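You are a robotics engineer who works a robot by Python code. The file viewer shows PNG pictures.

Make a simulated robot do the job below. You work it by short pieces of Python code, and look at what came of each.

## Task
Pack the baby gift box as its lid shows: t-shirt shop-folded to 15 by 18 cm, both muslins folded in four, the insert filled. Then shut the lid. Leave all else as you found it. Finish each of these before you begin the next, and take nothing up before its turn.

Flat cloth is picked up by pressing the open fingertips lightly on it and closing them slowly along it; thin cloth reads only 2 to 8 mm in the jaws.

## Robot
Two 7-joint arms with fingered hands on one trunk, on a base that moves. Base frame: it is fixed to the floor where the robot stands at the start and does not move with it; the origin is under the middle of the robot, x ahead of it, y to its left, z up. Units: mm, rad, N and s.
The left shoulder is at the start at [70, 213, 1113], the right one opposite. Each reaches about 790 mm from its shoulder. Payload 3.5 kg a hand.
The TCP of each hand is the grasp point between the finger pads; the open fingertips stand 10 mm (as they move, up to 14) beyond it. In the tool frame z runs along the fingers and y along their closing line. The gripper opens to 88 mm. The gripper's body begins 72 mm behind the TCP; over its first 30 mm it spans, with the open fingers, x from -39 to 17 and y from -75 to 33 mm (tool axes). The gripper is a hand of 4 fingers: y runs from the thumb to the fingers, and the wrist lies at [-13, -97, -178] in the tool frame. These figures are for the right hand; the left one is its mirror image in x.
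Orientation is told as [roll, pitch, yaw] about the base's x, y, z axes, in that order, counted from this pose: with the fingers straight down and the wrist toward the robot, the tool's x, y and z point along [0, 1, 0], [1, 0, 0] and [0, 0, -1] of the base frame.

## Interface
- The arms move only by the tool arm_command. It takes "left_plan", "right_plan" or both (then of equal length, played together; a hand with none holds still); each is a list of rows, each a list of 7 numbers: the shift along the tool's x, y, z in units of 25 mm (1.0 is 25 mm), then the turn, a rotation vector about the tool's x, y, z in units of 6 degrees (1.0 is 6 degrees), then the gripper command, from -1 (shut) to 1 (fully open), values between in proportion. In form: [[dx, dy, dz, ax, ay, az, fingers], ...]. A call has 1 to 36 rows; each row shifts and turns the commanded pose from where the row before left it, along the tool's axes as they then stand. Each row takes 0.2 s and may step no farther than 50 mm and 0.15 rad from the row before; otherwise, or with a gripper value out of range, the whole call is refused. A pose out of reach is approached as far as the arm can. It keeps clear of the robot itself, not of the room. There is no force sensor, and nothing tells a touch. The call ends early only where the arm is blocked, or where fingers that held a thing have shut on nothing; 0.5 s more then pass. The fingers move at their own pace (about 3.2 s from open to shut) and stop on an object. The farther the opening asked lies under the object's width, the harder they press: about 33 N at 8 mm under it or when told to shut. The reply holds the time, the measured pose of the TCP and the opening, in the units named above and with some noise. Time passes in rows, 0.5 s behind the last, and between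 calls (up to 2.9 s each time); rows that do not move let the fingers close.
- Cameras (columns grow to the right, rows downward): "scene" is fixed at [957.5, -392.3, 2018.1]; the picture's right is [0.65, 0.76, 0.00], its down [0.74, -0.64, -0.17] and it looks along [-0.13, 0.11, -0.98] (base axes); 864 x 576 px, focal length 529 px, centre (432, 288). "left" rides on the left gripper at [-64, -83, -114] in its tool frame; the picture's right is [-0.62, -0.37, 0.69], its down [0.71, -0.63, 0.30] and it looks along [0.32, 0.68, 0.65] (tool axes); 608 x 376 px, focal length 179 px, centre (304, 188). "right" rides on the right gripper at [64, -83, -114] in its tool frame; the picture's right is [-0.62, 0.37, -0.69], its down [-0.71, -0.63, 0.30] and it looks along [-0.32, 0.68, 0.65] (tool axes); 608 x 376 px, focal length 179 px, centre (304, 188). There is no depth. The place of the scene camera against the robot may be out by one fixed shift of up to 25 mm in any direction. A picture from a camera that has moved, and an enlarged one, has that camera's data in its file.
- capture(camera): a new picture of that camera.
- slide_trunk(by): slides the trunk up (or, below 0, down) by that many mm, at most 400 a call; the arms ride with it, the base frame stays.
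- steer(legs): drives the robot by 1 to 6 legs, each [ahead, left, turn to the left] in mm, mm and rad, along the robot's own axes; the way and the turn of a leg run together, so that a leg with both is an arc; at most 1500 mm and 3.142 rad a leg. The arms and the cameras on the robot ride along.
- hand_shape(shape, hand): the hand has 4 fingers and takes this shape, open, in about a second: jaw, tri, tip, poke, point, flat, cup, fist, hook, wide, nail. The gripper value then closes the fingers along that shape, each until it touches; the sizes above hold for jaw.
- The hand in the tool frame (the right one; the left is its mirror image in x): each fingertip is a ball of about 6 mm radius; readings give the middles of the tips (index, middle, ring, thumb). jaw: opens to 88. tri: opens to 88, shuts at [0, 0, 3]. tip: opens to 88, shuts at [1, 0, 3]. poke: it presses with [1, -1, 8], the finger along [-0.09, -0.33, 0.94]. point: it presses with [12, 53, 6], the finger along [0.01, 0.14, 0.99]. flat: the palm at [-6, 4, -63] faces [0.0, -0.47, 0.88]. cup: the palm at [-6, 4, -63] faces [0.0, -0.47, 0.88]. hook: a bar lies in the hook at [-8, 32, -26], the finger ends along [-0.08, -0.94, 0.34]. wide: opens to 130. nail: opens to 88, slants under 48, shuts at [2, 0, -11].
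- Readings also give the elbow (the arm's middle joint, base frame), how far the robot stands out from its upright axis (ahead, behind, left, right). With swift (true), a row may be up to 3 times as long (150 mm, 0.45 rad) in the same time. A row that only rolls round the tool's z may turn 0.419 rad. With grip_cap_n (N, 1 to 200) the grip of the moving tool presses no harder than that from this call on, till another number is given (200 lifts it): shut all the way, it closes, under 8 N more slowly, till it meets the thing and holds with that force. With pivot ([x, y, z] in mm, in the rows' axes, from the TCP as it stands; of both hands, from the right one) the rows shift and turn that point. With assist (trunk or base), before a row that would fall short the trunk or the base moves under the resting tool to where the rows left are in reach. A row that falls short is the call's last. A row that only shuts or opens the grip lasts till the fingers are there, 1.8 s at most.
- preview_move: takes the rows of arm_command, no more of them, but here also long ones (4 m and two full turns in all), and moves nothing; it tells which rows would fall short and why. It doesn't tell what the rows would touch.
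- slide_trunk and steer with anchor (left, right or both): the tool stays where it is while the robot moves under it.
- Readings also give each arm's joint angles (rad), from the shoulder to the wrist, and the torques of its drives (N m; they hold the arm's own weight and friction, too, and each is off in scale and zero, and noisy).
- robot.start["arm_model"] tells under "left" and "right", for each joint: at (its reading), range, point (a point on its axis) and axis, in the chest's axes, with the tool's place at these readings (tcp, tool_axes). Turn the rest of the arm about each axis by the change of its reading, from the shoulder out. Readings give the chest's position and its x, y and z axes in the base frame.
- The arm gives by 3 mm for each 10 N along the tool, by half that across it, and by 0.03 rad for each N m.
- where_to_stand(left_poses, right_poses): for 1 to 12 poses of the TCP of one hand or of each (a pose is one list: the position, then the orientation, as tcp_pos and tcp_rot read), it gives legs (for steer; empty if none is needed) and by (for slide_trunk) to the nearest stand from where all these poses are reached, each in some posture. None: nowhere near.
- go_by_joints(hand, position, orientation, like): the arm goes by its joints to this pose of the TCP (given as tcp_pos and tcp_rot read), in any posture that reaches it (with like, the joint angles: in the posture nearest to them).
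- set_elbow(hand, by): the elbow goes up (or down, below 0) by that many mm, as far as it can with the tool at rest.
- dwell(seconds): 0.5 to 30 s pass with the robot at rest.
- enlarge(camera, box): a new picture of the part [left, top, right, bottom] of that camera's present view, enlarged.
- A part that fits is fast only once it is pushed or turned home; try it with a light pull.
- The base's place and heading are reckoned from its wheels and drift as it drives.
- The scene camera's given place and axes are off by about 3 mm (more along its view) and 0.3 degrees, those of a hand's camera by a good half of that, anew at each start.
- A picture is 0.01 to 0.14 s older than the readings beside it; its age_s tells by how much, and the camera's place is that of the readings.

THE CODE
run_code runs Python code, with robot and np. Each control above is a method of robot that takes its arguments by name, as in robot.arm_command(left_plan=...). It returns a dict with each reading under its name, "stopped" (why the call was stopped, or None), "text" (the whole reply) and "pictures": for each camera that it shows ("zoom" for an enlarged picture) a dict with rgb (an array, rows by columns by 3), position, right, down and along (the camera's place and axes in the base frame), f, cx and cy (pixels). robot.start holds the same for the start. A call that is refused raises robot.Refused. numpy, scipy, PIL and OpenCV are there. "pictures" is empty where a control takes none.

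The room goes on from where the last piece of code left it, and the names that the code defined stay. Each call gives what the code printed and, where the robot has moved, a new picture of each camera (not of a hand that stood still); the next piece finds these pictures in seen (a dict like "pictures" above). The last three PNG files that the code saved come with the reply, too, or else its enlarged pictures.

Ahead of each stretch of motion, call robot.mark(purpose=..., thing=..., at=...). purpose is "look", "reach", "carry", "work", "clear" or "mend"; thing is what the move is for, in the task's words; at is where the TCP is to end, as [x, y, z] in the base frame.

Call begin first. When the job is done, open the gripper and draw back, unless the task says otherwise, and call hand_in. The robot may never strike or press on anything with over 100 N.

Request:
begin()

```text
The code runs in /workdir/runs/start0.
time: 0.0
left_tcp_pos: [561.7, 33.4, 1142.6]
left_tcp_rot: [-0.003, -0.003, -0.005]
left_gripper_width: 87.6
left_shape: jaw
left_fingertips: [[-5.0, 48.6, 2.2], [8.7, 50.0, 2.8], [22.5, 49.8, 0.3], [0.2, -50.1, 1.3]]
left_joint angles: [2.66, -0.009, 0.745, 1.41, 0.794, -0.555, -0.115]
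left_joint torques: [10.48, 2.62, 1.7, -5.17, -0.13, 0.48, -0.26]
left_elbow: [225.0, 191.0, 1365.0]
right_tcp_pos: [405.8, -424.9, 1302.7]
right_tcp_rot: [-0.003, -0.001, -0.004]
right_gripper_width: 87.6
right_shape: jaw
right_fingertips: [[4.9, 49.2, 1.9], [-9.6, 50.1, 3.9], [-22.7, 50.4, 0.4], [0.5, -49.9, 1.3]]
right_joint angles: [2.965, 0.169, -1.059, 1.042, -1.459, -0.944, 0.503]
right_joint torques: [5.86, -5.95, -0.07, -4.58, 0.38, 0.4, 0.04]
right_elbow: [134.1, -288.0, 1393.0]
trunk travel left (down, up): [-676.0, 164.0]
robot x, y, heading: [1.0, -0.3, 0.001]
stands out: [620.0, 260.0, 280.0, 520.0]
chest position: [2.7, -1.4, 1113.1]
chest axes: [[1.0, 0.0, -0.0025], [0.0, 1.0, 0.0013], [0.0025, -0.0013, 1.0]]
at 0 s; pictures: scene, right, left
```

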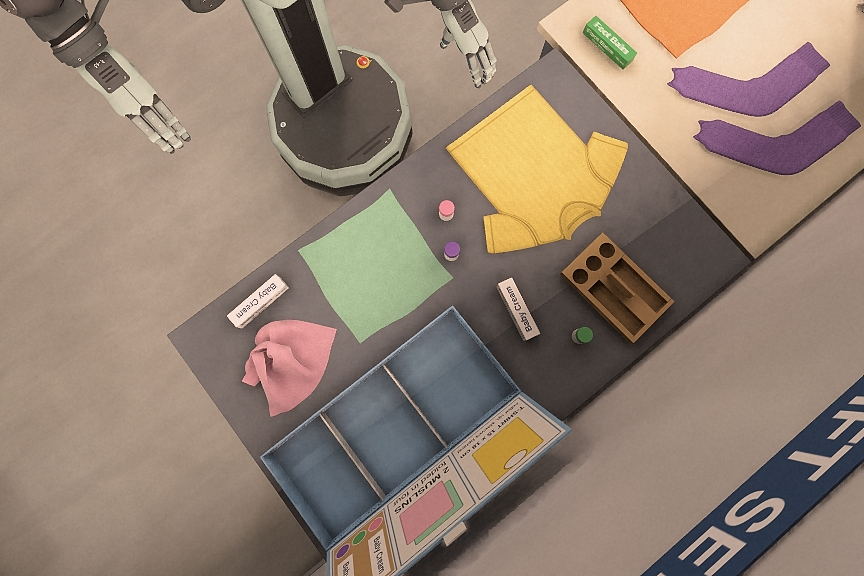

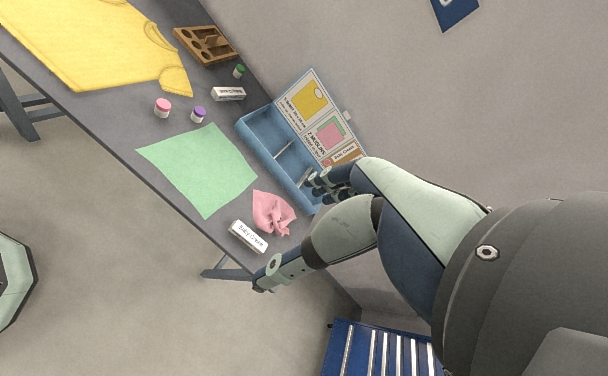

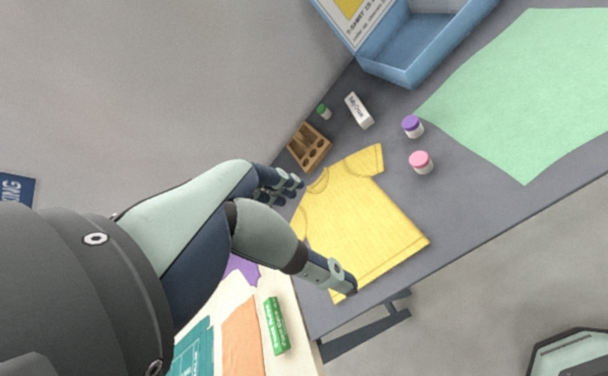

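```python
import json
print(robot.start.keys())
print(json.dumps(robot.start['arm_model'],default=str)[:4000])
for k,v in robot.start['pictures'].items():
    print(k,{a:(b if a!='rgb' else b.shape) for a,b in v.items()})
z1=robot.enlarge(camera='scene',box=[320,380,590,576])
z2=robot.enlarge(camera='scene',box=[430,70,650,270])
z3=robot.enlarge(camera='scene',box=[480,210,700,360])
print(z1['text'])
```

```text
dict_keys(['stopped', 'text', 'time', 'left_tcp_pos', 'left_tcp_rot', 'left_gripper_width', 'left_shape', 'left_fingertips', 'left_joint angles', 'left_joint torques', 'left_elbow', 'right_tcp_pos', 'right_tcp_rot', 'right_gripper_width', 'right_shape', 'right_fingertips', 'right_joint angles', 'right_joint torques', 'right_elbow', 'trunk travel left (down, up)', 'robot x, y, heading', 'stands out', 'chest position', 'chest axes', 'pictures', 'arm_model'])
{"left": {"at": [2.66058, -0.00803, 0.74595, 1.41058, 0.79378, -0.55432, -0.11449], "range": [[-1.15192, 2.96706], [-0.40143, 2.56563], [-2.56563, 2.56563], [0.03491, 2.51327], [-1.46608, 1.46608], [-2.00713, 2.00713], [-3.00197, 3.00197]], "point": [[67.2, 146.8, 0.1], [67.2, 214.3, 0.1], [108.0, 213.7, 78.6], [221.9, 192.6, 252.1], [390.4, 46.7, 235.5], [457.8, 50.5, 209.7], [491.3, 50.1, 166.0]], "axis": [[0.0, -1.0, 0.0013], [-0.8877, 0.0006, 0.4605], [-0.4605, 0.007, -0.8876], [0.6052, 0.7341, -0.3082], [0.351, 0.1014, 0.9309], [0.0852, -0.9935, 0.0761], [-0.6081, 0.0087, 0.7938]], "slides": [false, false, false, false, false, false, false], "tcp": [556.0, 36.2, 32.7], "tool_axes": [[0.0055, 1.0, -0.0067], [1.0, -0.0055, 0.008], [0.008, -0.0067, -0.9999]]}, "right": {"at": [2.96549, 0.17, -1.05941, 1.04196, -1.45927, -0.94457, 0.50231], "range": [[-1.15192, 2.96706], [-0.40143, 2.56563], [-2.56563, 2.56563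], [0.03491, 2.51327], [-1.46608, 1.46608], [-2.00713, 2.00713], [-3.00197, 3.00197]], "point": [[67.2, -144.0, 0.5], [67.2, -211.5, 0.6], [82.3, -226.4, 86.6], [130.6, -285.9, 280.5], [234.6, -460.8, 372.9], [301.2, -432.8, 370.3], [334.6, -433.2, 326.6]], "axis": [[0.0, -1.0, 0.0013], [0.985, -0.0002, -0.1727], [0.1702, -0.1679, 0.971], [0.8733, 0.4822, -0.0697], [0.0834, -0.2888, -0.9537], [0.3798, -0.8756, 0.2984], [0.6076, -0.0071, -0.7942]], "slides": [false, false, false, false, false, false, false], "tcp": [399.4, -421.7, 193.1], "tool_axes": [[0.003, 1.0, -0.0067], [1.0, -0.003, 0.0072], [0.0072, -0.0067, -1.0]]}}
scene {'position': array([ 957.5, -392.3, 2018.1]), 'right': array([0.6541, 0.7564, 0.    ]), 'down': array([ 0.7449, -0.6443, -0.1732]), 'along': array([-0.131 ,  0.1133, -0.9849]), 'f': 529.2, 'cx': 432.0, 'cy': 288.0, 'age_s': 0.046, 'rgb': (576, 864, 3)}
right {'position': array([ 322.4, -359.4, 1415.6]), 'right': array([ 0.3646, -0.6171,  0.6973]), 'down': array([-0.6311, -0.7144, -0.3022]), 'along': array([ 0.6846, -0.3298, -0.65  ]), 'f': 178.8, 'cx': 304.0, 'cy': 188.0, 'age_s': 0.036, 'rgb': (376, 608, 3)}
left {'position': array([ 477.4,  -29.7, 1256.5]), 'right': array([-0.3688, -0.6221, -0.6907]), 'down': array([-0.6252,  0.7159, -0.3109]), 'along': array([ 0.6878,  0.3172, -0.653 ]), 'f': 178.8, 'cx': 304.0, 'cy': 188.0, 'age_s': 0.015, 'rgb': (376, 608, 3)}
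2.94 times; it has an f, cx and cy of its own
at 0 s; pictures: 002_zoom.png, 003_zoom.png, 004_zoom.png
```

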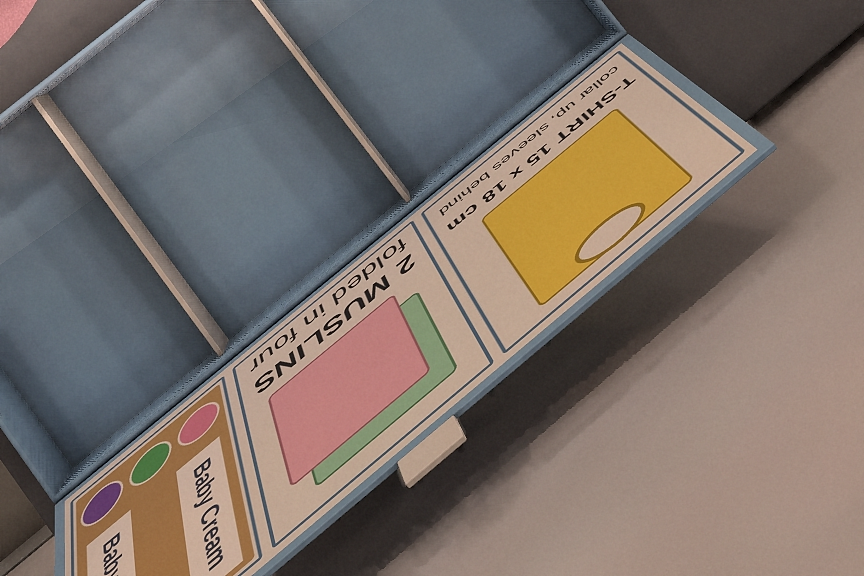

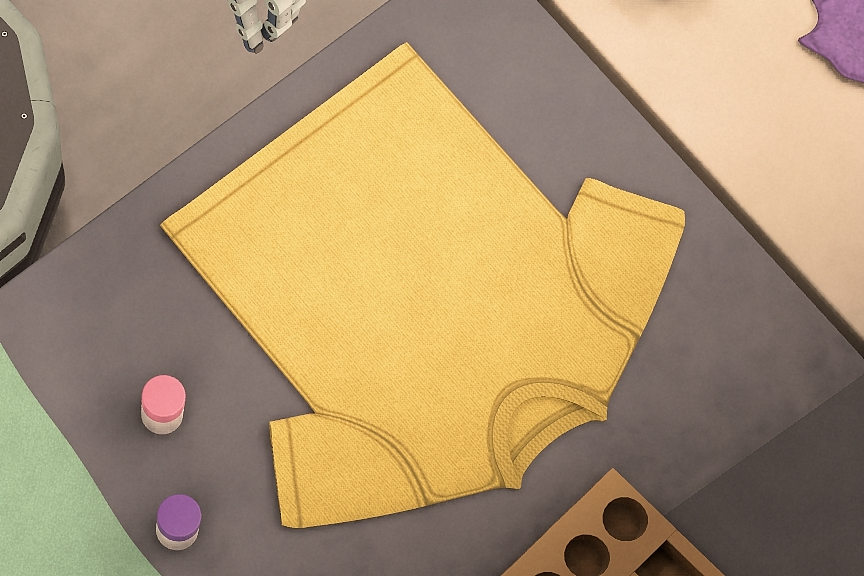

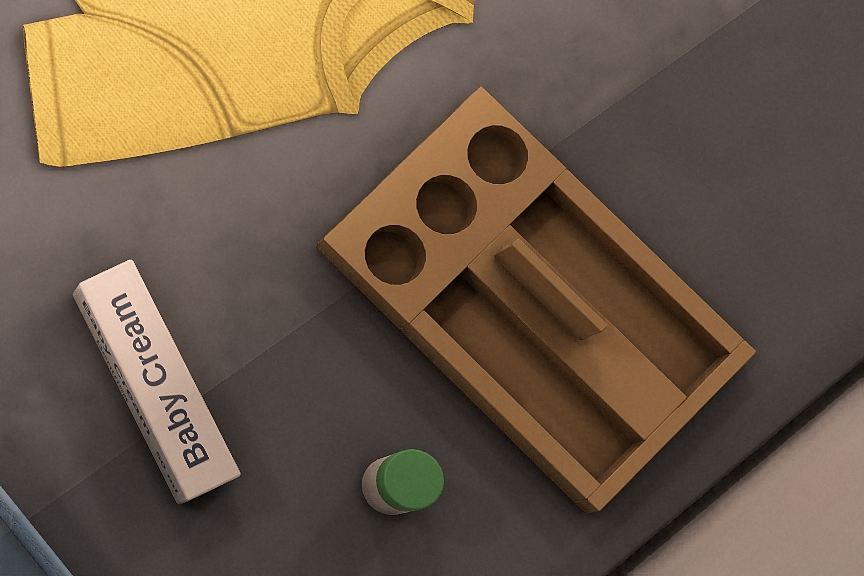

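```python
z4=robot.enlarge(camera='scene',box=[200,250,380,430])
z5=robot.enlarge(camera='right',box=[230,60,390,220])
z6=robot.enlarge(camera='scene',box=[240,280,600,576])
```

```text
at 0 s; pictures: 005_zoom.png, 006_zoom.png, 007_zoom.png
```

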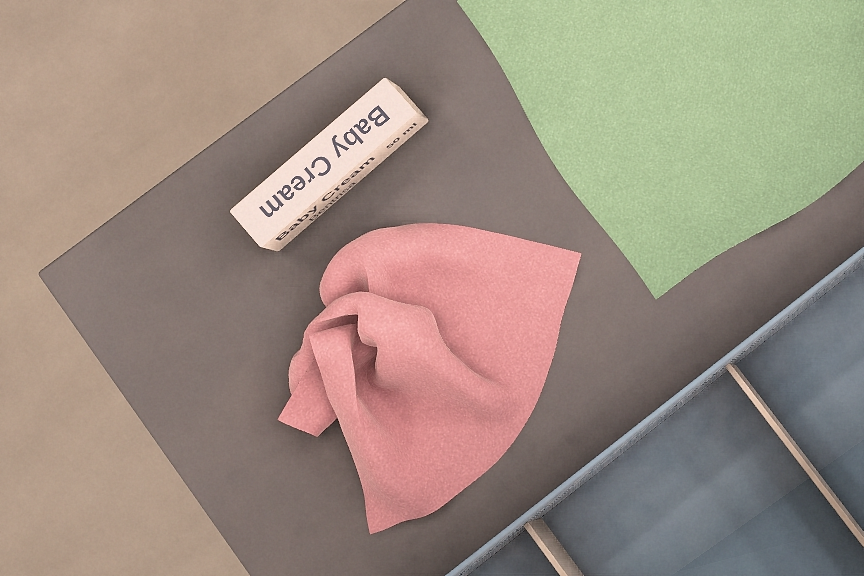

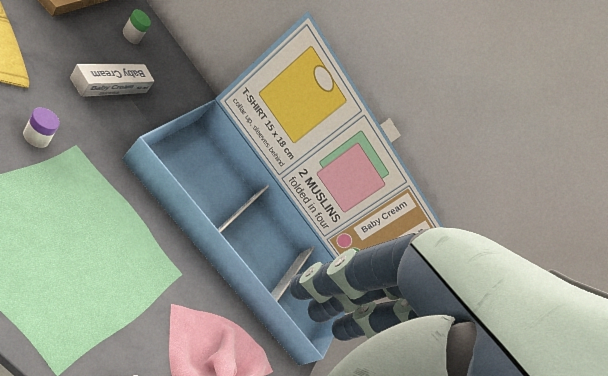

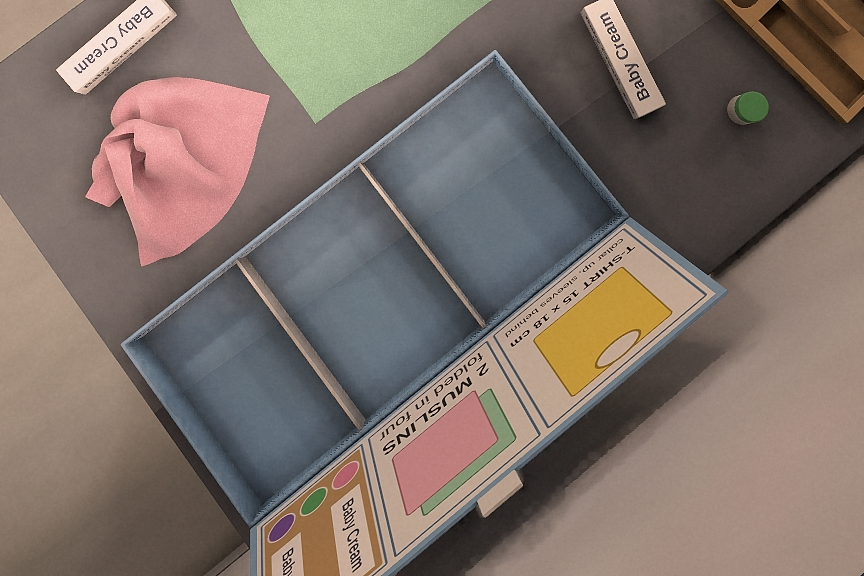

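```python
from PIL import Image, ImageDraw
import cv2
from scipy.spatial.transform import Rotation as Rot
def ray(p,u,v):
    d=np.array(p['along'])+np.array(p['right'])*(u-p['cx'])/p['f']+np.array(p['down'])*(v-p['cy'])/p['f']
    return np.array(p['position'],float),d/np.linalg.norm(d)
def onz(p,u,v,z):
    o,d=ray(p,u,v); return o+d*(z-o[2])/d[2]
def proj(p,X):
    X=np.asarray(X,float)-np.array(p['position'])
    a=X@np.array(p['along'])
    return np.stack([p['cx']+p['f']*(X@np.array(p['right']))/a,p['cy']+p['f']*(X@np.array(p['down']))/a],-1)
def tri(obs):
    A=np.zeros((3,3));b=np.zeros(3)
    for p,u,v in obs:
        o,d=ray(p,u,v);M=np.eye(3)-np.outer(d,d);A+=M;b+=M@o
    X=np.linalg.solve(A,b)
    res=[]
    for p,u,v in obs:
        o,d=ray(p,u,v);res.append(np.linalg.norm(np.cross(X-o,d)))
    return X.round(1),np.round(res,1)
def zoom(cam,box):
    return robot.enlarge(camera=cam,box=box)['pictures']['zoom']
S0=robot.start['pictures']['scene'];R0=robot.start['pictures']['right'];L0=robot.start['pictures']['left']
zr=zoom('right',[110,80,310,260]); zl=zoom('left',[280,60,560,320]); zs=zoom('scene',[280,170,500,360])
Z_r0,Z_l0,Z_s0=zr,zl,zs
print({k:v for k,v in zr.items() if k!='rgb'},zr['rgb'].shape)
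print({k:v for k,v in zl.items() if k!='rgb'},zl['rgb'].shape)
print({k:v for k,v in zs.items() if k!='rgb'},zs['rgb'].shape)
```

```text
{'position': array([ 322.4, -359.4, 1415.6]), 'right': array([ 0.3646, -0.6171,  0.6973]), 'down': array([-0.6311, -0.7144, -0.3022]), 'along': array([ 0.6846, -0.3298, -0.65  ]), 'f': 373.5, 'cx': 500.4, 'cy': 225.6, 'age_s': 0.036} (376, 608, 3)
{'position': array([ 477.4,  -29.7, 1256.5]), 'right': array([-0.3688, -0.6221, -0.6907]), 'down': array([-0.6252,  0.7159, -0.3109]), 'along': array([ 0.6878,  0.3172, -0.653 ]), 'f': 258.6, 'cx': 168.4, 'cy': 185.1, 'age_s': 0.015} (376, 608, 3)
{'position': array([ 957.5, -392.3, 2018.1]), 'right': array([0.6541, 0.7564, 0.    ]), 'down': array([ 0.7449, -0.6443, -0.1732]), 'along': array([-0.131 ,  0.1133, -0.9849]), 'f': 1604.2, 'cx': 559.3, 'cy': 357.7, 'age_s': 0.046} (576, 864, 3)
at 0 s; pictures: 008_zoom.png, 009_zoom.png, 010_zoom.png
```

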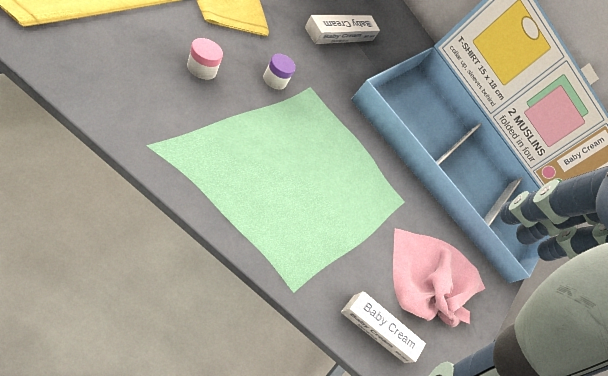

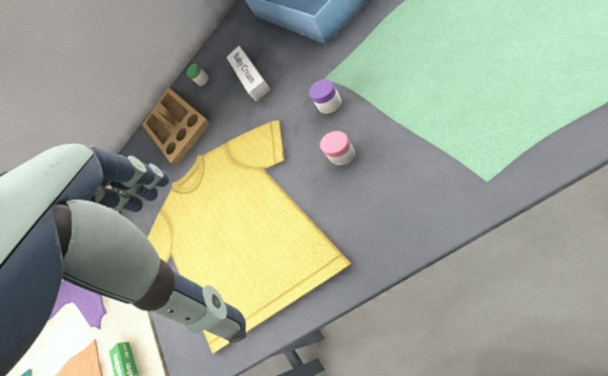

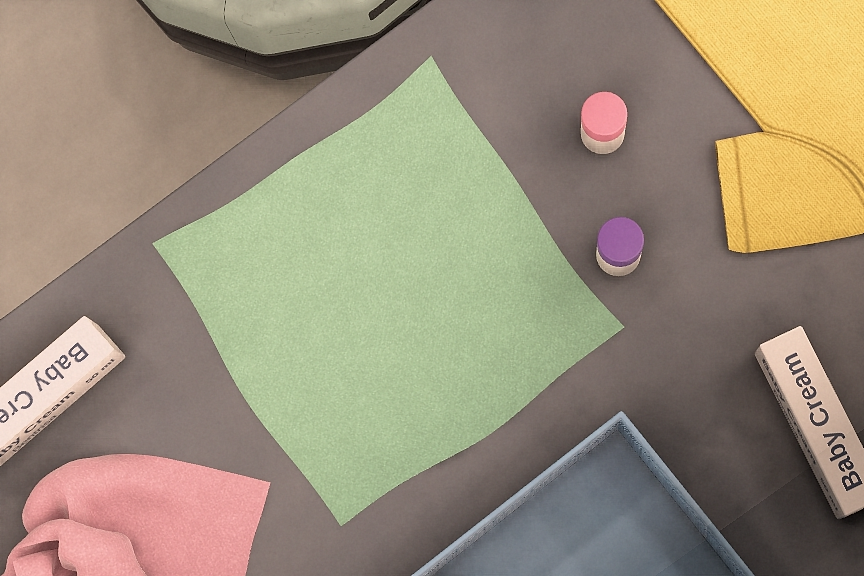

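```python
pts={'g_nl':dict(s=(432,56),r=(147,146),l=(487,181)),
'g_fl':dict(s=(624.5,327),r=(311,87),l=(327,78)),
'g_fr':dict(s=(342,526),r=(405,203)),
'g_nr':dict(s=(152.5,243),r=(295,292)),
'pinkc':dict(s=(270,482),r=(395,228)),
'sleeveA':dict(s=(716,140),r=(204,20),l=(284,160)),
'sleeveB':dict(s=(729,250),r=(267,35),l=(278,120)),
'pinkcap':dict(s=(604,113),r=(206,49),l=(334,141)),
'purplecap':dict(s=(621,239),r=(282,63),l=(321,88.5)),
'boxc':dict(s=(622,411),r=(368,79)),
}
cams=dict(s=Z_s0,r=Z_r0,l=Z_l0)
for n,d in pts.items():
    out=[n]
    out.append(('sr',tri([(cams[k],*d[k]) for k in 'sr'])))
    if 'l' in d:
        out.append(('rl',tri([(cams[k],*d[k]) for k in 'rl'])))
        out.append(('sl',tri([(cams[k],*d[k]) for k in 'sl'])))
    print(*out)
```

```text
g_nl ('sr', (array([ 549.8, -168.8,  819.2]), array([3.9, 3.9]))) ('rl', (array([ 549.1, -164.5,  818.6]), array([0.6, 0.6]))) ('sl', (array([ 548.7, -169.1,  808.1]), array([2.2, 2.2])))
g_fl ('sr', (array([ 812.2, -197.7,  820.6]), array([3.8, 3.8]))) ('rl', (array([ 807.8, -194.8,  823.9]), array([1.3, 1.3]))) ('sl', (array([ 812.7, -199.3,  814.3]), array([1.5, 1.5])))
g_fr ('sr', (array([ 788.3, -457.6,  816.2]), array([2.7, 2.7])))
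g_nr ('sr', (array([ 526.2, -428.1,  818.7]), array([4.2, 4.2])))
pinkc ('sr', (array([ 728.3, -476.1,  818.8]), array([4., 4.])))
sleeveA ('sr', (array([747.2, -47.1, 822.6]), array([3.7, 3.7]))) ('rl', (array([747.3, -43.7, 824. ]), array([1., 1.]))) ('sl', (array([749. , -46.9, 820.3]), array([3.3, 3.3])))
sleeveB ('sr', (array([818.9, -96.6, 821.7]), array([4.9, 4.9]))) ('rl', (array([818.2, -92.5, 824.9]), array([1.5, 1.5]))) ('sl', (array([821.5, -97.1, 820.4]), array([4.3, 4.3])))
pinkcap ('sr', (array([ 684. , -107.8,  866.6]), array([5., 5.]))) ('rl', (array([ 682.4, -104.5,  871. ]), array([1.3, 1.3]))) ('sl', (array([ 686.2, -109.1,  863.3]), array([3.2, 3.2])))
purplecap ('sr', (array([ 765.6, -161.7,  865.5]), array([5.2, 5.2]))) ('rl', (array([ 762. , -158.5,  872.1]), array([1.4, 1.4]))) ('sl', (array([ 767.9, -164. ,  864.3]), array([3., 3.])))
boxc ('sr', (array([ 865.1, -249.4,  889.2]), array([4.5, 4.5])))
at 0 s; pictures: none, as the robot has not moved
```

```python
from scipy.optimize import least_squares
def shifted(p,s):
    q=dict(p);q['position']=np.array(p['position'])+s;return q
def res(x):
    r=[]
    for i,(n,d) in enumerate(pts.items()):
        X=x[3+3*i:6+3*i]
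        for k,uv in d.items():
            c=shifted(cams[k],x[:3]) if k=='s' else cams[k]
            o,dd=ray(c,*uv);r+=list(np.cross(X-o,dd))
    return np.array(r+list(x[:3]*0.02))
x0=np.concatenate([[0,0,0]]+[tri([(cams[k],*d[k]) for k in d])[0] for d in pts.values()])
f=least_squares(res,x0);print(f.x[:3].round(1),np.abs(f.fun).max())
for n,X in zip(pts,f.x[3:].reshape(-1,3)):print(n,X.round(1))
SH=f.x[:3].copy()
def topview(p,z,x0,x1,y0,y1,sc=1.0,grid=50,name='top.png',marks=[],sh=True):
    # picture: up = +x, left = +y
    if sh: p=shifted(p,SH)
    H=int((x1-x0)*sc);W=int((y1-y0)*sc)
    xs=x1-(np.arange(H)+.5)/sc; ys=y1-(np.arange(W)+.5)/sc
    X,Y=np.meshgrid(xs,ys,indexing='ij')
    uv=proj(p,np.stack([X,Y,np.full_like(X,z)],-1))
    im=cv2.remap(np.ascontiguousarray(p['rgb']),(uv[...,0]-.5).astype(np.float32),(uv[...,1]-.5).astype(np.float32),cv2.INTER_CUBIC)
    I=Image.fromarray(im);d=ImageDraw.Draw(I,'RGBA')
    if grid:
        for x in range(int(np.ceil(x0/grid)*grid),int(x1)+1,grid):
            d.line([(0,(x1-x)*sc),(W,(x1-x)*sc)],fill=(255,255,255,60));d.text((2,(x1-x)*sc-10),str(x),fill=(0,255,255,255))
        for y in range(int(np.ceil(y0/grid)*grid),int(y1)+1,grid):
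            d.line([((y1-y)*sc,0),((y1-y)*sc,H)],fill=(255,255,255,60));d.text(((y1-y)*sc+2,2),str(y),fill=(0,255,255,255))
    for m in marks:
        u,v=(y1-m[1])*sc,(x1-m[0])*sc;d.ellipse([u-3,v-3,u+3,v+3],outline=(255,0,0,255))
    if name: I.save(name)
    return im
topview(S0,822,400,1250,-850,450,1.0);
```

```text
[-3.   8.1  1.9] 1.6459204112295538
g_nl [ 548.3 -164.5  820.4]
g_fl [ 809.2 -194.4  822.6]
g_fr [ 785.2 -453.1  820.4]
g_nr [ 524.4 -423.6  825.1]
pinkc [ 725.4 -471.4  823.5]
sleeveA [745.9 -43.8 825.9]
sleeveB [817.5 -93.  825.6]
pinkcap [ 682.8 -104.7  870.3]
purplecap [ 763.7 -158.7  870.1]
boxc [ 862.6 -245.7  891.9]
at 0 s; pictures: top.png
```

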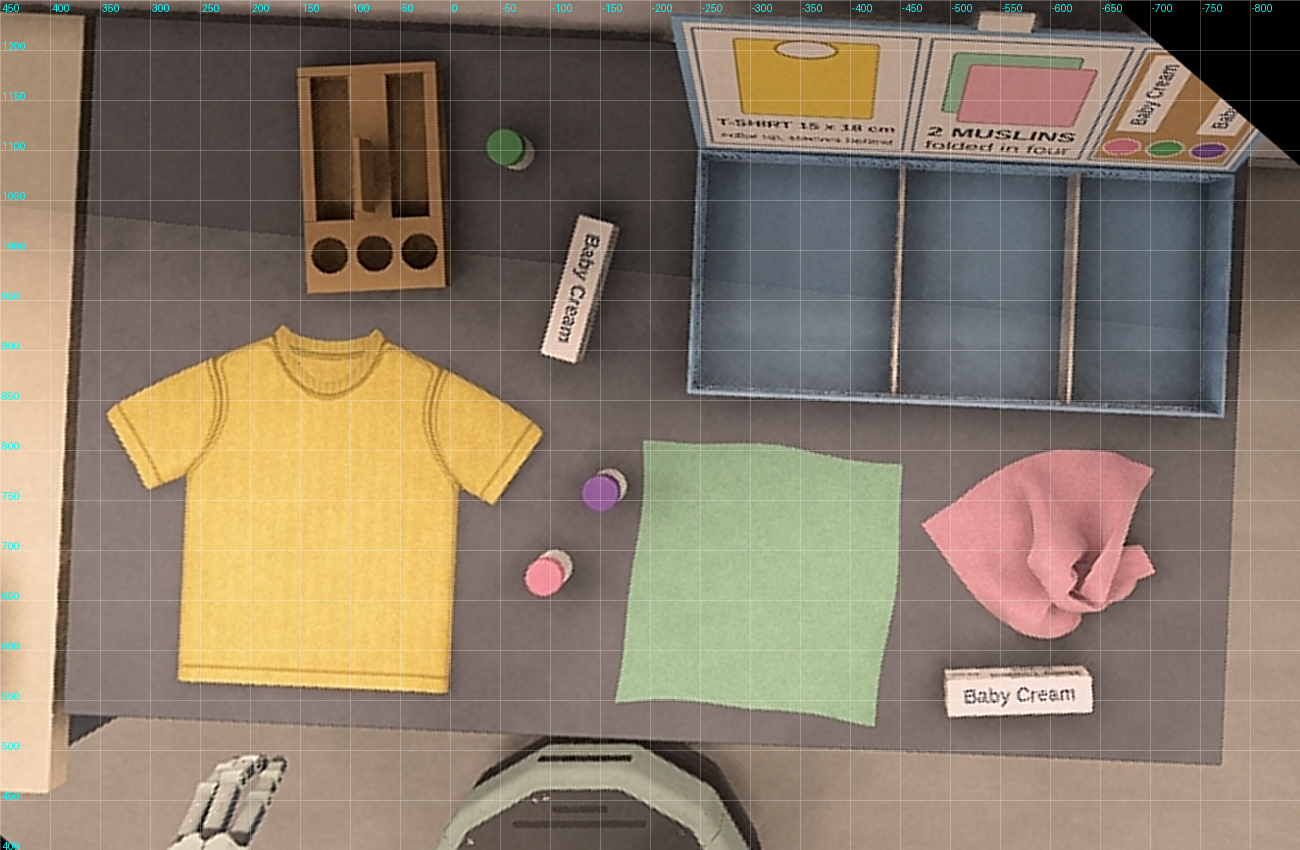

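```python
za=zoom('scene',[520,160,664,256]); zb=zoom('right',[0,0,200,124]); zc=zoom('left',[290,250,490,374])
```

```text
at 0 s; pictures: 011_zoom.png, 012_zoom.png, 013_zoom.png
```

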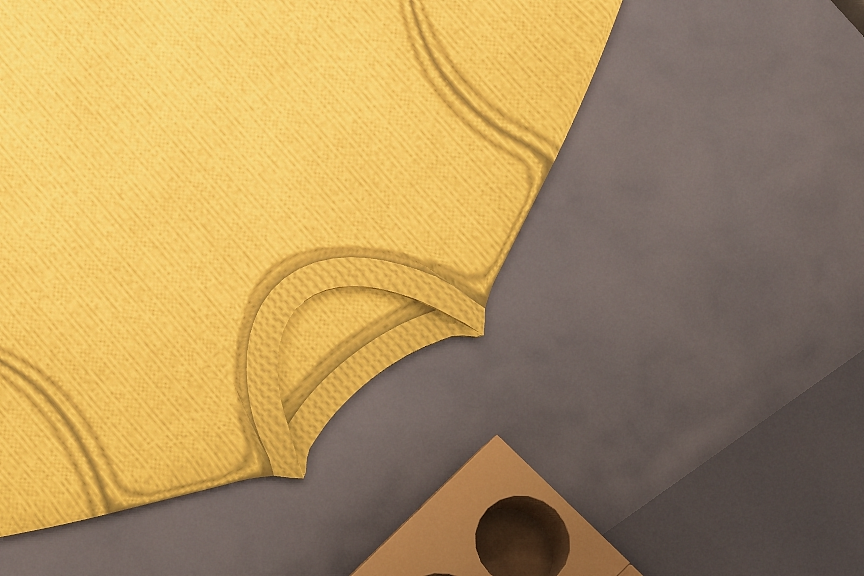

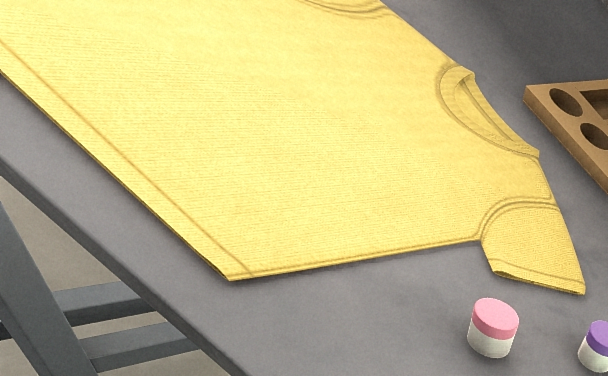

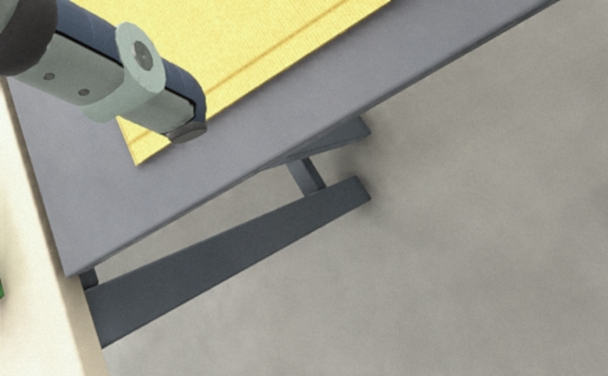

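```python
print('legs',onz(zc,365,188,0).round(),onz(zc,366,126,0).round(),onz(R0,28,138,0).round(),onz(R0,203,276,0).round())
sv=shifted(z2['pictures']['zoom'],SH)
names=dict(hemL=(407,43),hemR=(160,226),pitL=(567,218),pitR=(315,412),slLin=(586,178),slLout=(686,213),slRin=(270,421),slRout=(283,527),shL=(639,343),shR=(430,505),neckL=(607,415),neckR=(516,488))
SHP={k:onz(sv,*v,824) for k,v in names.items()}
for k,v in SHP.items():print(k,v.round(1))
topview(R0,0,0,1600,-1200,900,0.5,grid=200,name='floorR.png',sh=False);
topview(L0,0,0,1600,-1200,900,0.5,grid=200,name='floorL.png',sh=False);
print(robot.where_to_stand(left_poses=[[890,230,825,0,0,0],[560,230,825,0,0,0],[900,230,1220,0,0,0]],right_poses=[[890,20,825,0,0,0],[560,20,825,0,0,0],[900,20,1220,0,0,0]]))
```

```text
legs [512. 407.   0.] [585. 335.   0.] [580. 350.   0.] [ 522. -754.    0.]
hemL [571.6 270.2 824. ]
hemR [558.9   1.1 824. ]
pitL [776.2 263.2 824. ]
pitR [763.7  -9.6 824. ]
slLin [760.8 300.1 824. ]
slLout [838.1 341.6 824. ]
slRin [745.4 -42.5 824. ]
slRout [818.5 -93.8 824. ]
shL [894.4 232.1 824. ]
shR [882.6   8.2 824. ]
neckL [921.6 169.2 824. ]
neckR [917.7  70.6 824. ]
{'stopped': None, 'text': 'legs: [[300.0, 150.0, 0.0]]\nby: 100.0', 'legs': [[300.0, 150.0, 0.0]], 'by': 100.0, 'pictures': {}}
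at 0 s; pictures: scene, floorR.png, floorL.png
```

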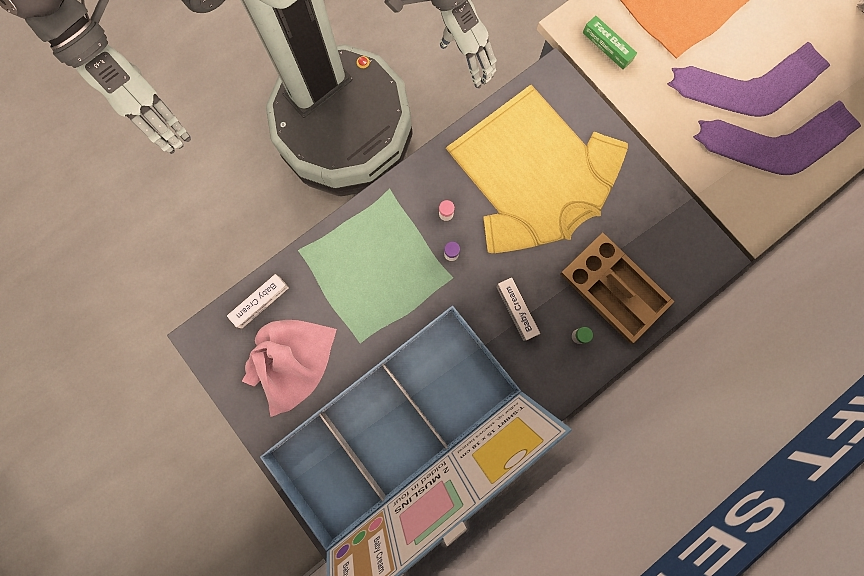

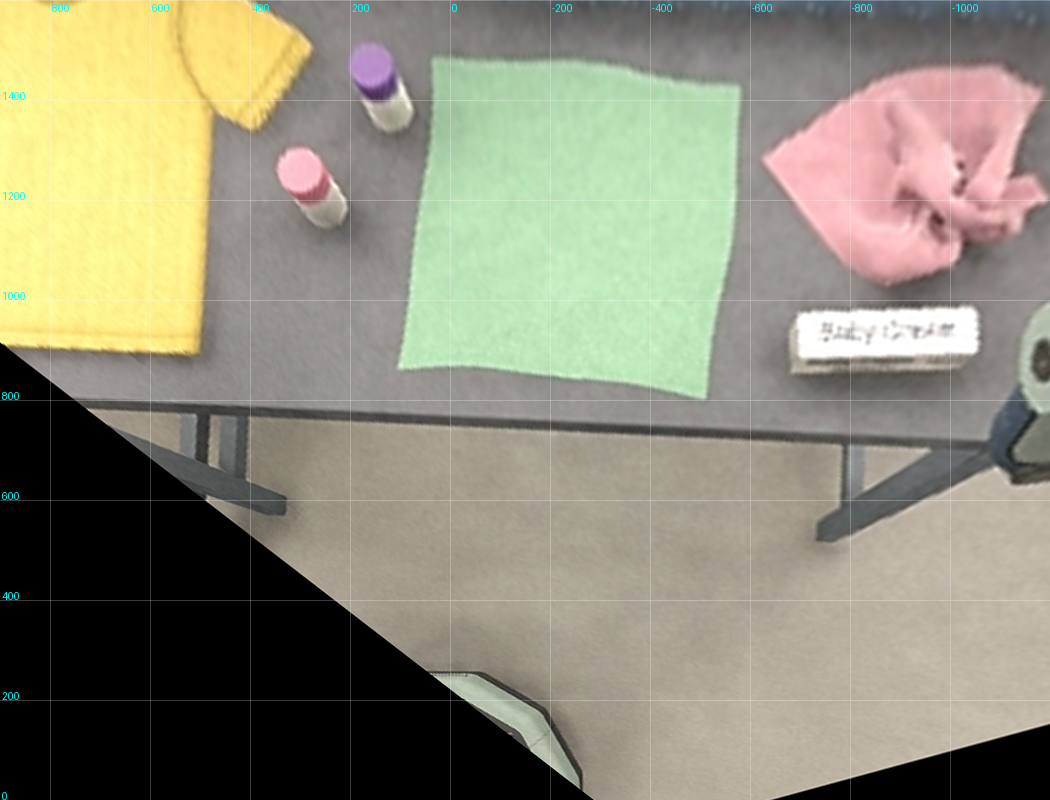

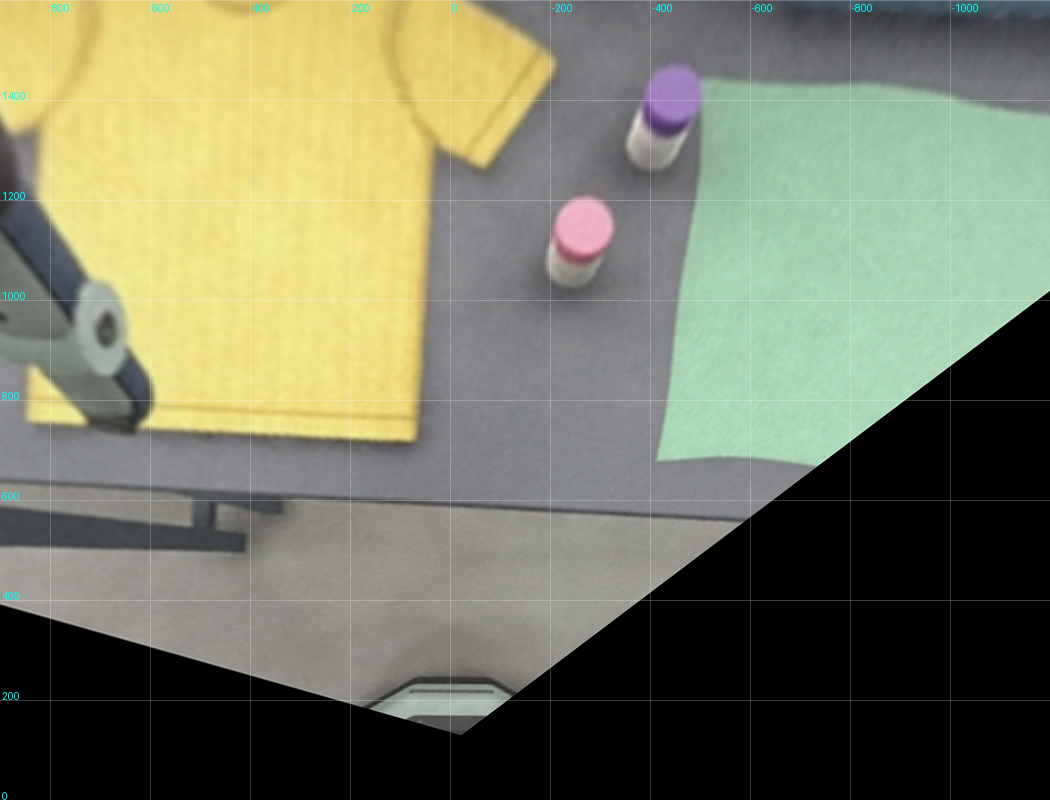

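```python
lib=r'''
import numpy as np
from scipy.spatial.transform import Rotation as Rot, Slerp
from scipy.optimize import least_squares
RZ0=np.array([[0,1,0],[1,0,0],[0,0,-1.]]).T
def Rm(rpy): return Rot.from_euler('xyz',rpy).as_matrix()@RZ0
def rpy(R): return Rot.from_matrix(R@RZ0.T).as_euler('xyz')
def Rd(roll=0,pitch=0,yaw=0): return Rm(np.radians([roll,pitch,yaw]))
AM=robot.start['arm_model']
def rod(a,t):
    K=np.array([[0,-a[2],a[1]],[a[2],0,-a[0]],[-a[1],a[0],0]]);return np.eye(3)+np.sin(t)*K+(1-np.cos(t))*K@K
_A={h:dict(ax=[np.array(a)/np.linalg.norm(a) for a in AM[h]['axis']],pt=np.array(AM[h]['point']),at=np.array(AM[h]['at']),tcp=np.array(AM[h]['tcp']),R=Rot.from_matrix(np.array(AM[h]['tool_axes']).T).as_matrix(),rg=np.array(AM[h]['range'])) for h in ('left','right')}
def fk(h,q,full=False):
    m=_A[h];R=np.eye(3);t=np.zeros(3);P=[];AX=[]
    for i in range(7):
        P.append(R@m['pt'][i]+t);AX.append(R@m['ax'][i])
        Ri=rod(m['ax'][i],q[i]-m['at'][i]);ti=m['pt'][i]-Ri@m['pt'][i]
        t=R@ti+t;R=R@Ri
    p=R@m['tcp']+t;Rt=R@m['R']
    return (p,Rt,np.array(P),np.array(AX)) if full else (p,Rt)
def ik(h,p,R,q0,it=60,mar=0.03):
    m=_A[h];lo=m['rg'][:,0]+mar;hi=m['rg'][:,1]-mar;q=np.clip(np.array(q0,float),lo,hi)
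    for k in range(it):
        pp,RR,P,AX=fk(h,q,True)
        e=np.concatenate([(p-pp)/300,Rot.from_matrix(R@RR.T).as_rotvec()])
        if np.linalg.norm(e)<1e-3:break
        J=np.concatenate([np.cross(AX,pp-P).T/300,AX.T])
        free=np.ones(7,bool)
        for _ in range(3):
            Jf=J*free
            dq=Jf.T@np.linalg.solve(Jf@Jf.T+1e-3*np.eye(6),e)
            bad=((q<=lo+1e-6)&(dq<0))|((q>=hi-1e-6)&(dq>0))
            if not bad.any():break
            free&=~bad
        n=np.abs(dq).max()
        if n>0.3:dq*=0.3/n
        q=np.clip(q+dq,lo,hi)
    return q,np.linalg.norm(e[:3])*300,np.linalg.norm(e[3:])
def tochest(p,R,stand):
    x,y,th,z=stand;Rz=rod(np.array([0,0,1.]),th)
    return Rz.T@(np.array(p,float)-np.array([x,y,z])),Rz.T@R
_rng=np.random.default_rng(0)
def margin(h,q):
    rg=_A[h]['rg'];return np.minimum(q-rg[:,0],rg[:,1]-q).min()
def bestik(h,p,R,stand,n=8):
    pc,Rc=tochest(p,R,stand);rg=_A[h]['rg'];best=None
    for k in range(n):
        q0=_A[h]['at'] if k==0 else rg[:,0]+(rg[:,1]-rg[:,0])*(0.2+0.6*_rng.random(7))
        q,ep,er=ik(h,pc,Rc,q0)
        s=margin(h,q) if ep<1 and er<0.01 else -(ep/100+er)
        if best is None or s>best[0]:best=(s,q)
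    return best
'''
open('lib1.py','w').write(lib);exec(lib)
for h in('left','right'):
    print(fk(h,robot.start[h+'_joint angles'])[0]+robot.start['chest position'], fk(h,np.zeros(7),True)[2].round(), fk(h,np.zeros(7))[0].round(),fk(h,np.zeros(7))[1].round(2), fk(h,np.zeros(7),True)[3].round(2))
import time;t=time.time()
poses=[('left',[570,265,830],Rd(0,0,0)),('left',[890,230,830],Rd(0,0,0)),('left',[930,265,830],Rd(0,0,-45)),('left',[560,265,1220],Rd(0,0,0)),('left',[900,230,1220],Rd(0,0,0)),('left',[660,330,830],Rd(0,0,-90)),('left',[660,90,850],Rd(0,0,-90)),('right',[900,265,830],Rd(0,0,90)),('right',[900,265,830],Rd(0,0,45))]
for st in [(250,125,0,1113),(250,125,0,1213),(300,125,0,1113),(300,125,0,1213),(300,125,0,1270)]:
    print(st,[round(bestik(h,p,R,st,5)[0],2) for h,p,R in poses],round(time.time()-t))
```

```text
[ 558.78263034   34.98315696 1145.41218282] [[  67.  147.    0.]
 [  67.  214.   -0.]
 [  67.  214.  -89.]
 [  39.  214. -295.]
 [  68.  214. -517.]
 [  69.  213. -589.]
 [  69.  213. -644.]] [  39.  201. -789.] [[ 0.   0.8 -0.6]
 [ 1.  -0.  -0. ]
 [-0.  -0.6 -0.8]] [[ 0. -1.  0.]
 [ 1.  0.  0.]
 [-0.  0.  1.]
 [ 0.  1. -0.]
 [ 1. -0.  0.]
 [-0. -1.  0.]
 [-0.  0.  1.]]
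[ 402.41648522 -422.69475925 1306.31241073] [[  67. -144.    0.]
 [  67. -212.    1.]
 [  67. -212.  -88.]
 [  39. -212. -295.]
 [  69. -212. -516.]
 [  69. -212. -588.]
 [  69. -212. -643.]] [  40. -200. -789.] [[ 0.   0.8 -0.6]
 [ 1.  -0.  -0. ]
 [-0.  -0.6 -0.8]] [[ 0. -1.  0.]
 [-1.  0. -0.]
 [ 0. -0. -1.]
 [-0.  1. -0.]
 [-1. -0. -0.]
 [ 0. -1.  0.]
 [ 0. -0. -1.]]
(250, 125, 0, 1113) [np.float64(-0.45), np.float64(0.66), np.float64(0.69), np.float64(-0.35), np.float64(0.24), np.float64(0.57), np.float64(0.68), np.float64(-0.67), np.float64(-0.29)] 1
(250, 125, 0, 1213) [np.float64(0.12), np.float64(0.71), np.float64(0.31), np.float64(0.03), np.float64(0.45), np.float64(0.75), np.float64(0.49), np.float64(-0.81), np.float64(-0.6)] 1
(300, 125, 0, 1113) [np.float64(-0.82), np.float64(0.5), np.float64(0.84), np.float64(-0.55), np.float64(0.35), np.float64(0.4), np.float64(0.47), np.float64(-0.23), np.float64(0.03)] 2
(300, 125, 0, 1213) [np.float64(-0.05), np.float64(0.63), np.float64(0.7), np.float64(-0.24), np.float64(0.4), np.float64(0.56), np.float64(0.51), np.float64(-0.46), np.float64(-0.02)] 3
(300, 125, 0, 1270) [np.float64(0.21), np.float64(0.74), np.float64(0.65), np.float64(-0.63), np.float64(0.47), np.float64(0.72), np.float64(0.46), np.float64(-0.68), np.float64(-0.33)] 3
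at 0 s; pictures: none, as the robot has not moved
```

```python
np.set_printoptions(suppress=True,linewidth=170,precision=2)
poses=[('left',[880,235,830],Rd(0,0,0)),('left',[920,235,1210],Rd(0,0,0)),('left',[570,235,835],Rd(0,0,0)),('left',[570,235,835],Rd(0,0,-25)),
('left',[670,320,830],Rd(0,0,-90)),('left',[670,320,830],Rd(0,0,-60)),('left',[670,90,850],Rd(0,0,-60)),('right',[890,250,830],Rd(0,0,90)),('right',[890,250,830],Rd(0,0,60)),('right',[890,250,830],Rd(0,0,45)),('right',[890,150,830],Rd(0,0,45))]
for st in [(250,125,0,1160),(250,125,0,1213),(280,125,0,1213),(280,125,0,1250),(320,125,0,1213)]:
    print(st,np.array([bestik(h,p,R,st,10)[0] for h,p,R in poses]))
st=(270,125,0,1213)
for h,p,R in poses:
    s,q=bestik(h,p,R,st,14);print(h,p,np.degrees(rpy(R)).round(),round(s,2),q,fk(h,q,True)[2][3].round())
```

```text
(250, 125, 0, 1160) [ 0.66  0.28 -0.11 -0.13  0.7   0.49  0.59 -0.55 -0.21 -0.1   0.43]
(250, 125, 0, 1213) [ 0.7   0.36  0.14  0.12  0.8   0.62  0.68 -0.74 -0.35 -0.34  0.33]
(280, 125, 0, 1213) [ 0.66  0.44  0.07  0.05  0.67  0.5   0.59 -0.5  -0.07  0.03  0.51]
(280, 125, 0, 1250) [ 0.79  0.46  0.18  0.17  0.76  0.6   0.48 -0.64 -0.23 -0.2   0.4 ]
(320, 125, 0, 1213) [ 0.75  0.49 -0.08 -0.14  0.54  0.39  0.44 -0.13  0.17  0.29  0.63]
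left [880, 235, 830] [0. 0. 0.] 0.73 [ 1.42  0.36  1.25  1.25  0.73  0.51 -0.78] [349. 292. -52.]
left [920, 235, 1210] [0. 0. 0.] 0.47 [ 2.3   0.07  0.83  0.96  0.98 -0.47 -0.58] [300. 215. 184.]
left [570, 235, 835] [0. 0. 0.] 0.09 [ 1.32  0.54  0.59  2.43 -0.8   1.6  -1.58] [315. 352. -88.]
left [570, 235, 835] [  0.   0. -25.] 0.07 [ 1.83 -0.12  0.    2.44 -0.58  1.17 -0.78] [357. 178.  49.]
left [670, 320, 830] [  0.   0. -90.] 0.71 [ 1.59  0.95  0.94  1.79  0.5  -0.33 -2.29] [257. 442. -13.]
left [670, 320, 830] [  0.   0. -60.] 0.54 [ 1.93  0.24 -0.24  1.97 -0.78  0.16 -1.43] [344. 292.  74.]
left [670, 90, 850] [  0.   0. -60.] 0.62 [ 1.2   0.46  1.52  1.89  0.76  0.53 -1.52] [ 325.  320. -102.]
right [890, 250, 830] [ 0.  0. 90.] -0.61 [ 1.4  -0.28  0.65  0.39 -0.01 -0.85 -1.45] [ 339. -114.  -69.]
right [890, 250, 830] [ 0.  0. 60.] -0.19 [ 1.41 -0.33  0.44  0.46 -0.01 -0.49 -0.89] [ 336. -106.  -67.]
right [890, 250, 830] [ 0.  0. 45.] -0.07 [ 1.36 -0.37  0.62  0.38  0.26 -0.37 -0.92] [326. -89. -77.]
right [890, 150, 830] [ 0.  0. 45.] 0.43 [ 1.43  0.03  1.04  0.83  0.43 -0.13 -1.34] [ 358. -196.  -54.]
at 0 s; pictures: none, as the robot has not moved
```

```python
za=zoom('scene',[510,0,654,96]); zb=zoom('left',[220,270,380,369]); zc=zoom('right',[160,10,260,72])
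```

```text
at 0 s; pictures: 016_zoom.png, 017_zoom.png, 018_zoom.png
```

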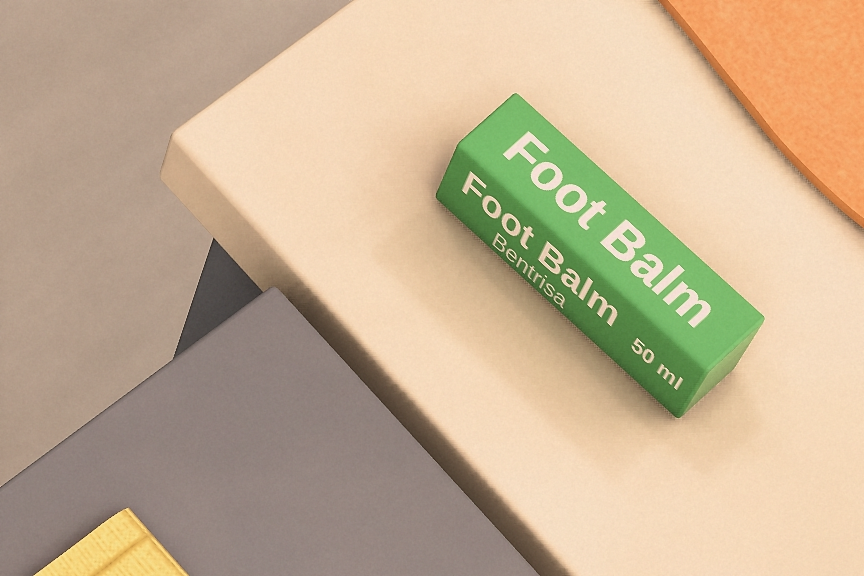

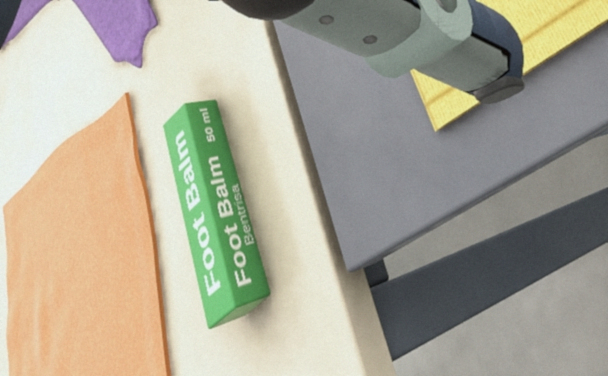

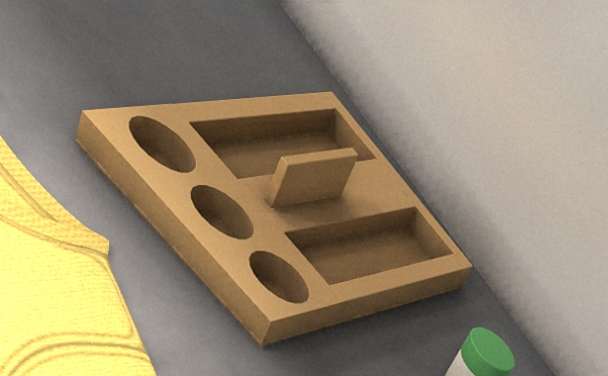

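```python
A=shifted(za,SH)
print('balm bottom',tri([(A,436,197),(zb,270,293)]),'top',tri([(A,457,146),(zb,238,308)]),tri([(A,765,317),(zb,186,103)]))
print('table corner',tri([(A,275,288),(zb,346,268)]),'hemL',tri([(A,128,508),(zb,436,131)]))
I3=shifted(z3['pictures']['zoom'],SH)
for n,a,b in [('nl',(481,87),(83,111)),('nr',(324,238),(270,319)),('fr',(599,511),(472,266)),('fl',(756,351),(331,92)),('nr_bot',(317,247),(263,346)),('h_near',(510,247),(283,158)),('h_far',(601,329),(355,151)),('holeL',(497,155),(162,144)),('holeM',(446,204),(222,212)),('holeR',(395,254),(279,276)),('gcap',(411,480),(489,349))]:
    print(n,tri([(I3,*a),(zc,*b)]))
```

```text
balm bottom (array([553.7, 459.6, 827.8]), array([1.7, 1.7])) top (array([552.4, 461.7, 856.6]), array([1.7, 1.7])) (array([694. , 494. , 849.5]), array([13.7, 13.7]))
table corner (array([540.3, 380.2, 829. ]), array([1.1, 1.1])) hemL (array([572.7, 267.8, 828.7]), array([0.3, 0.3]))
nl (array([957.6, 132.5, 841. ]), array([1.3, 1.3]))
nr (array([963. ,  -1.9, 842.7]), array([0.4, 0.4]))
fr (array([1184.6,    8. ,  841. ]), array([0.7, 0.7]))
fl (array([1178.4,  143. ,  840.2]), array([1.6, 1.6]))
nr_bot (array([964.6,  -2.8, 821.3]), array([1.3, 1.3]))
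h_near (array([1035.9,   66.9,  875.6]), array([1.9, 1.9]))
h_far (array([1104.6,   70.7,  875.7]), array([0.2, 0.2]))
holeL (array([993.9, 110.9, 840.8]), array([0.9, 0.9]))
holeM (array([995.5,  66.8, 841.5]), array([1., 1.]))
holeR (array([997.6,  23. , 842.2]), array([0.7, 0.7]))
gcap (array([1097. ,  -67.4,  867.1]), array([0.8, 0.8]))
at 0 s; pictures: none, as the robot has not moved
```

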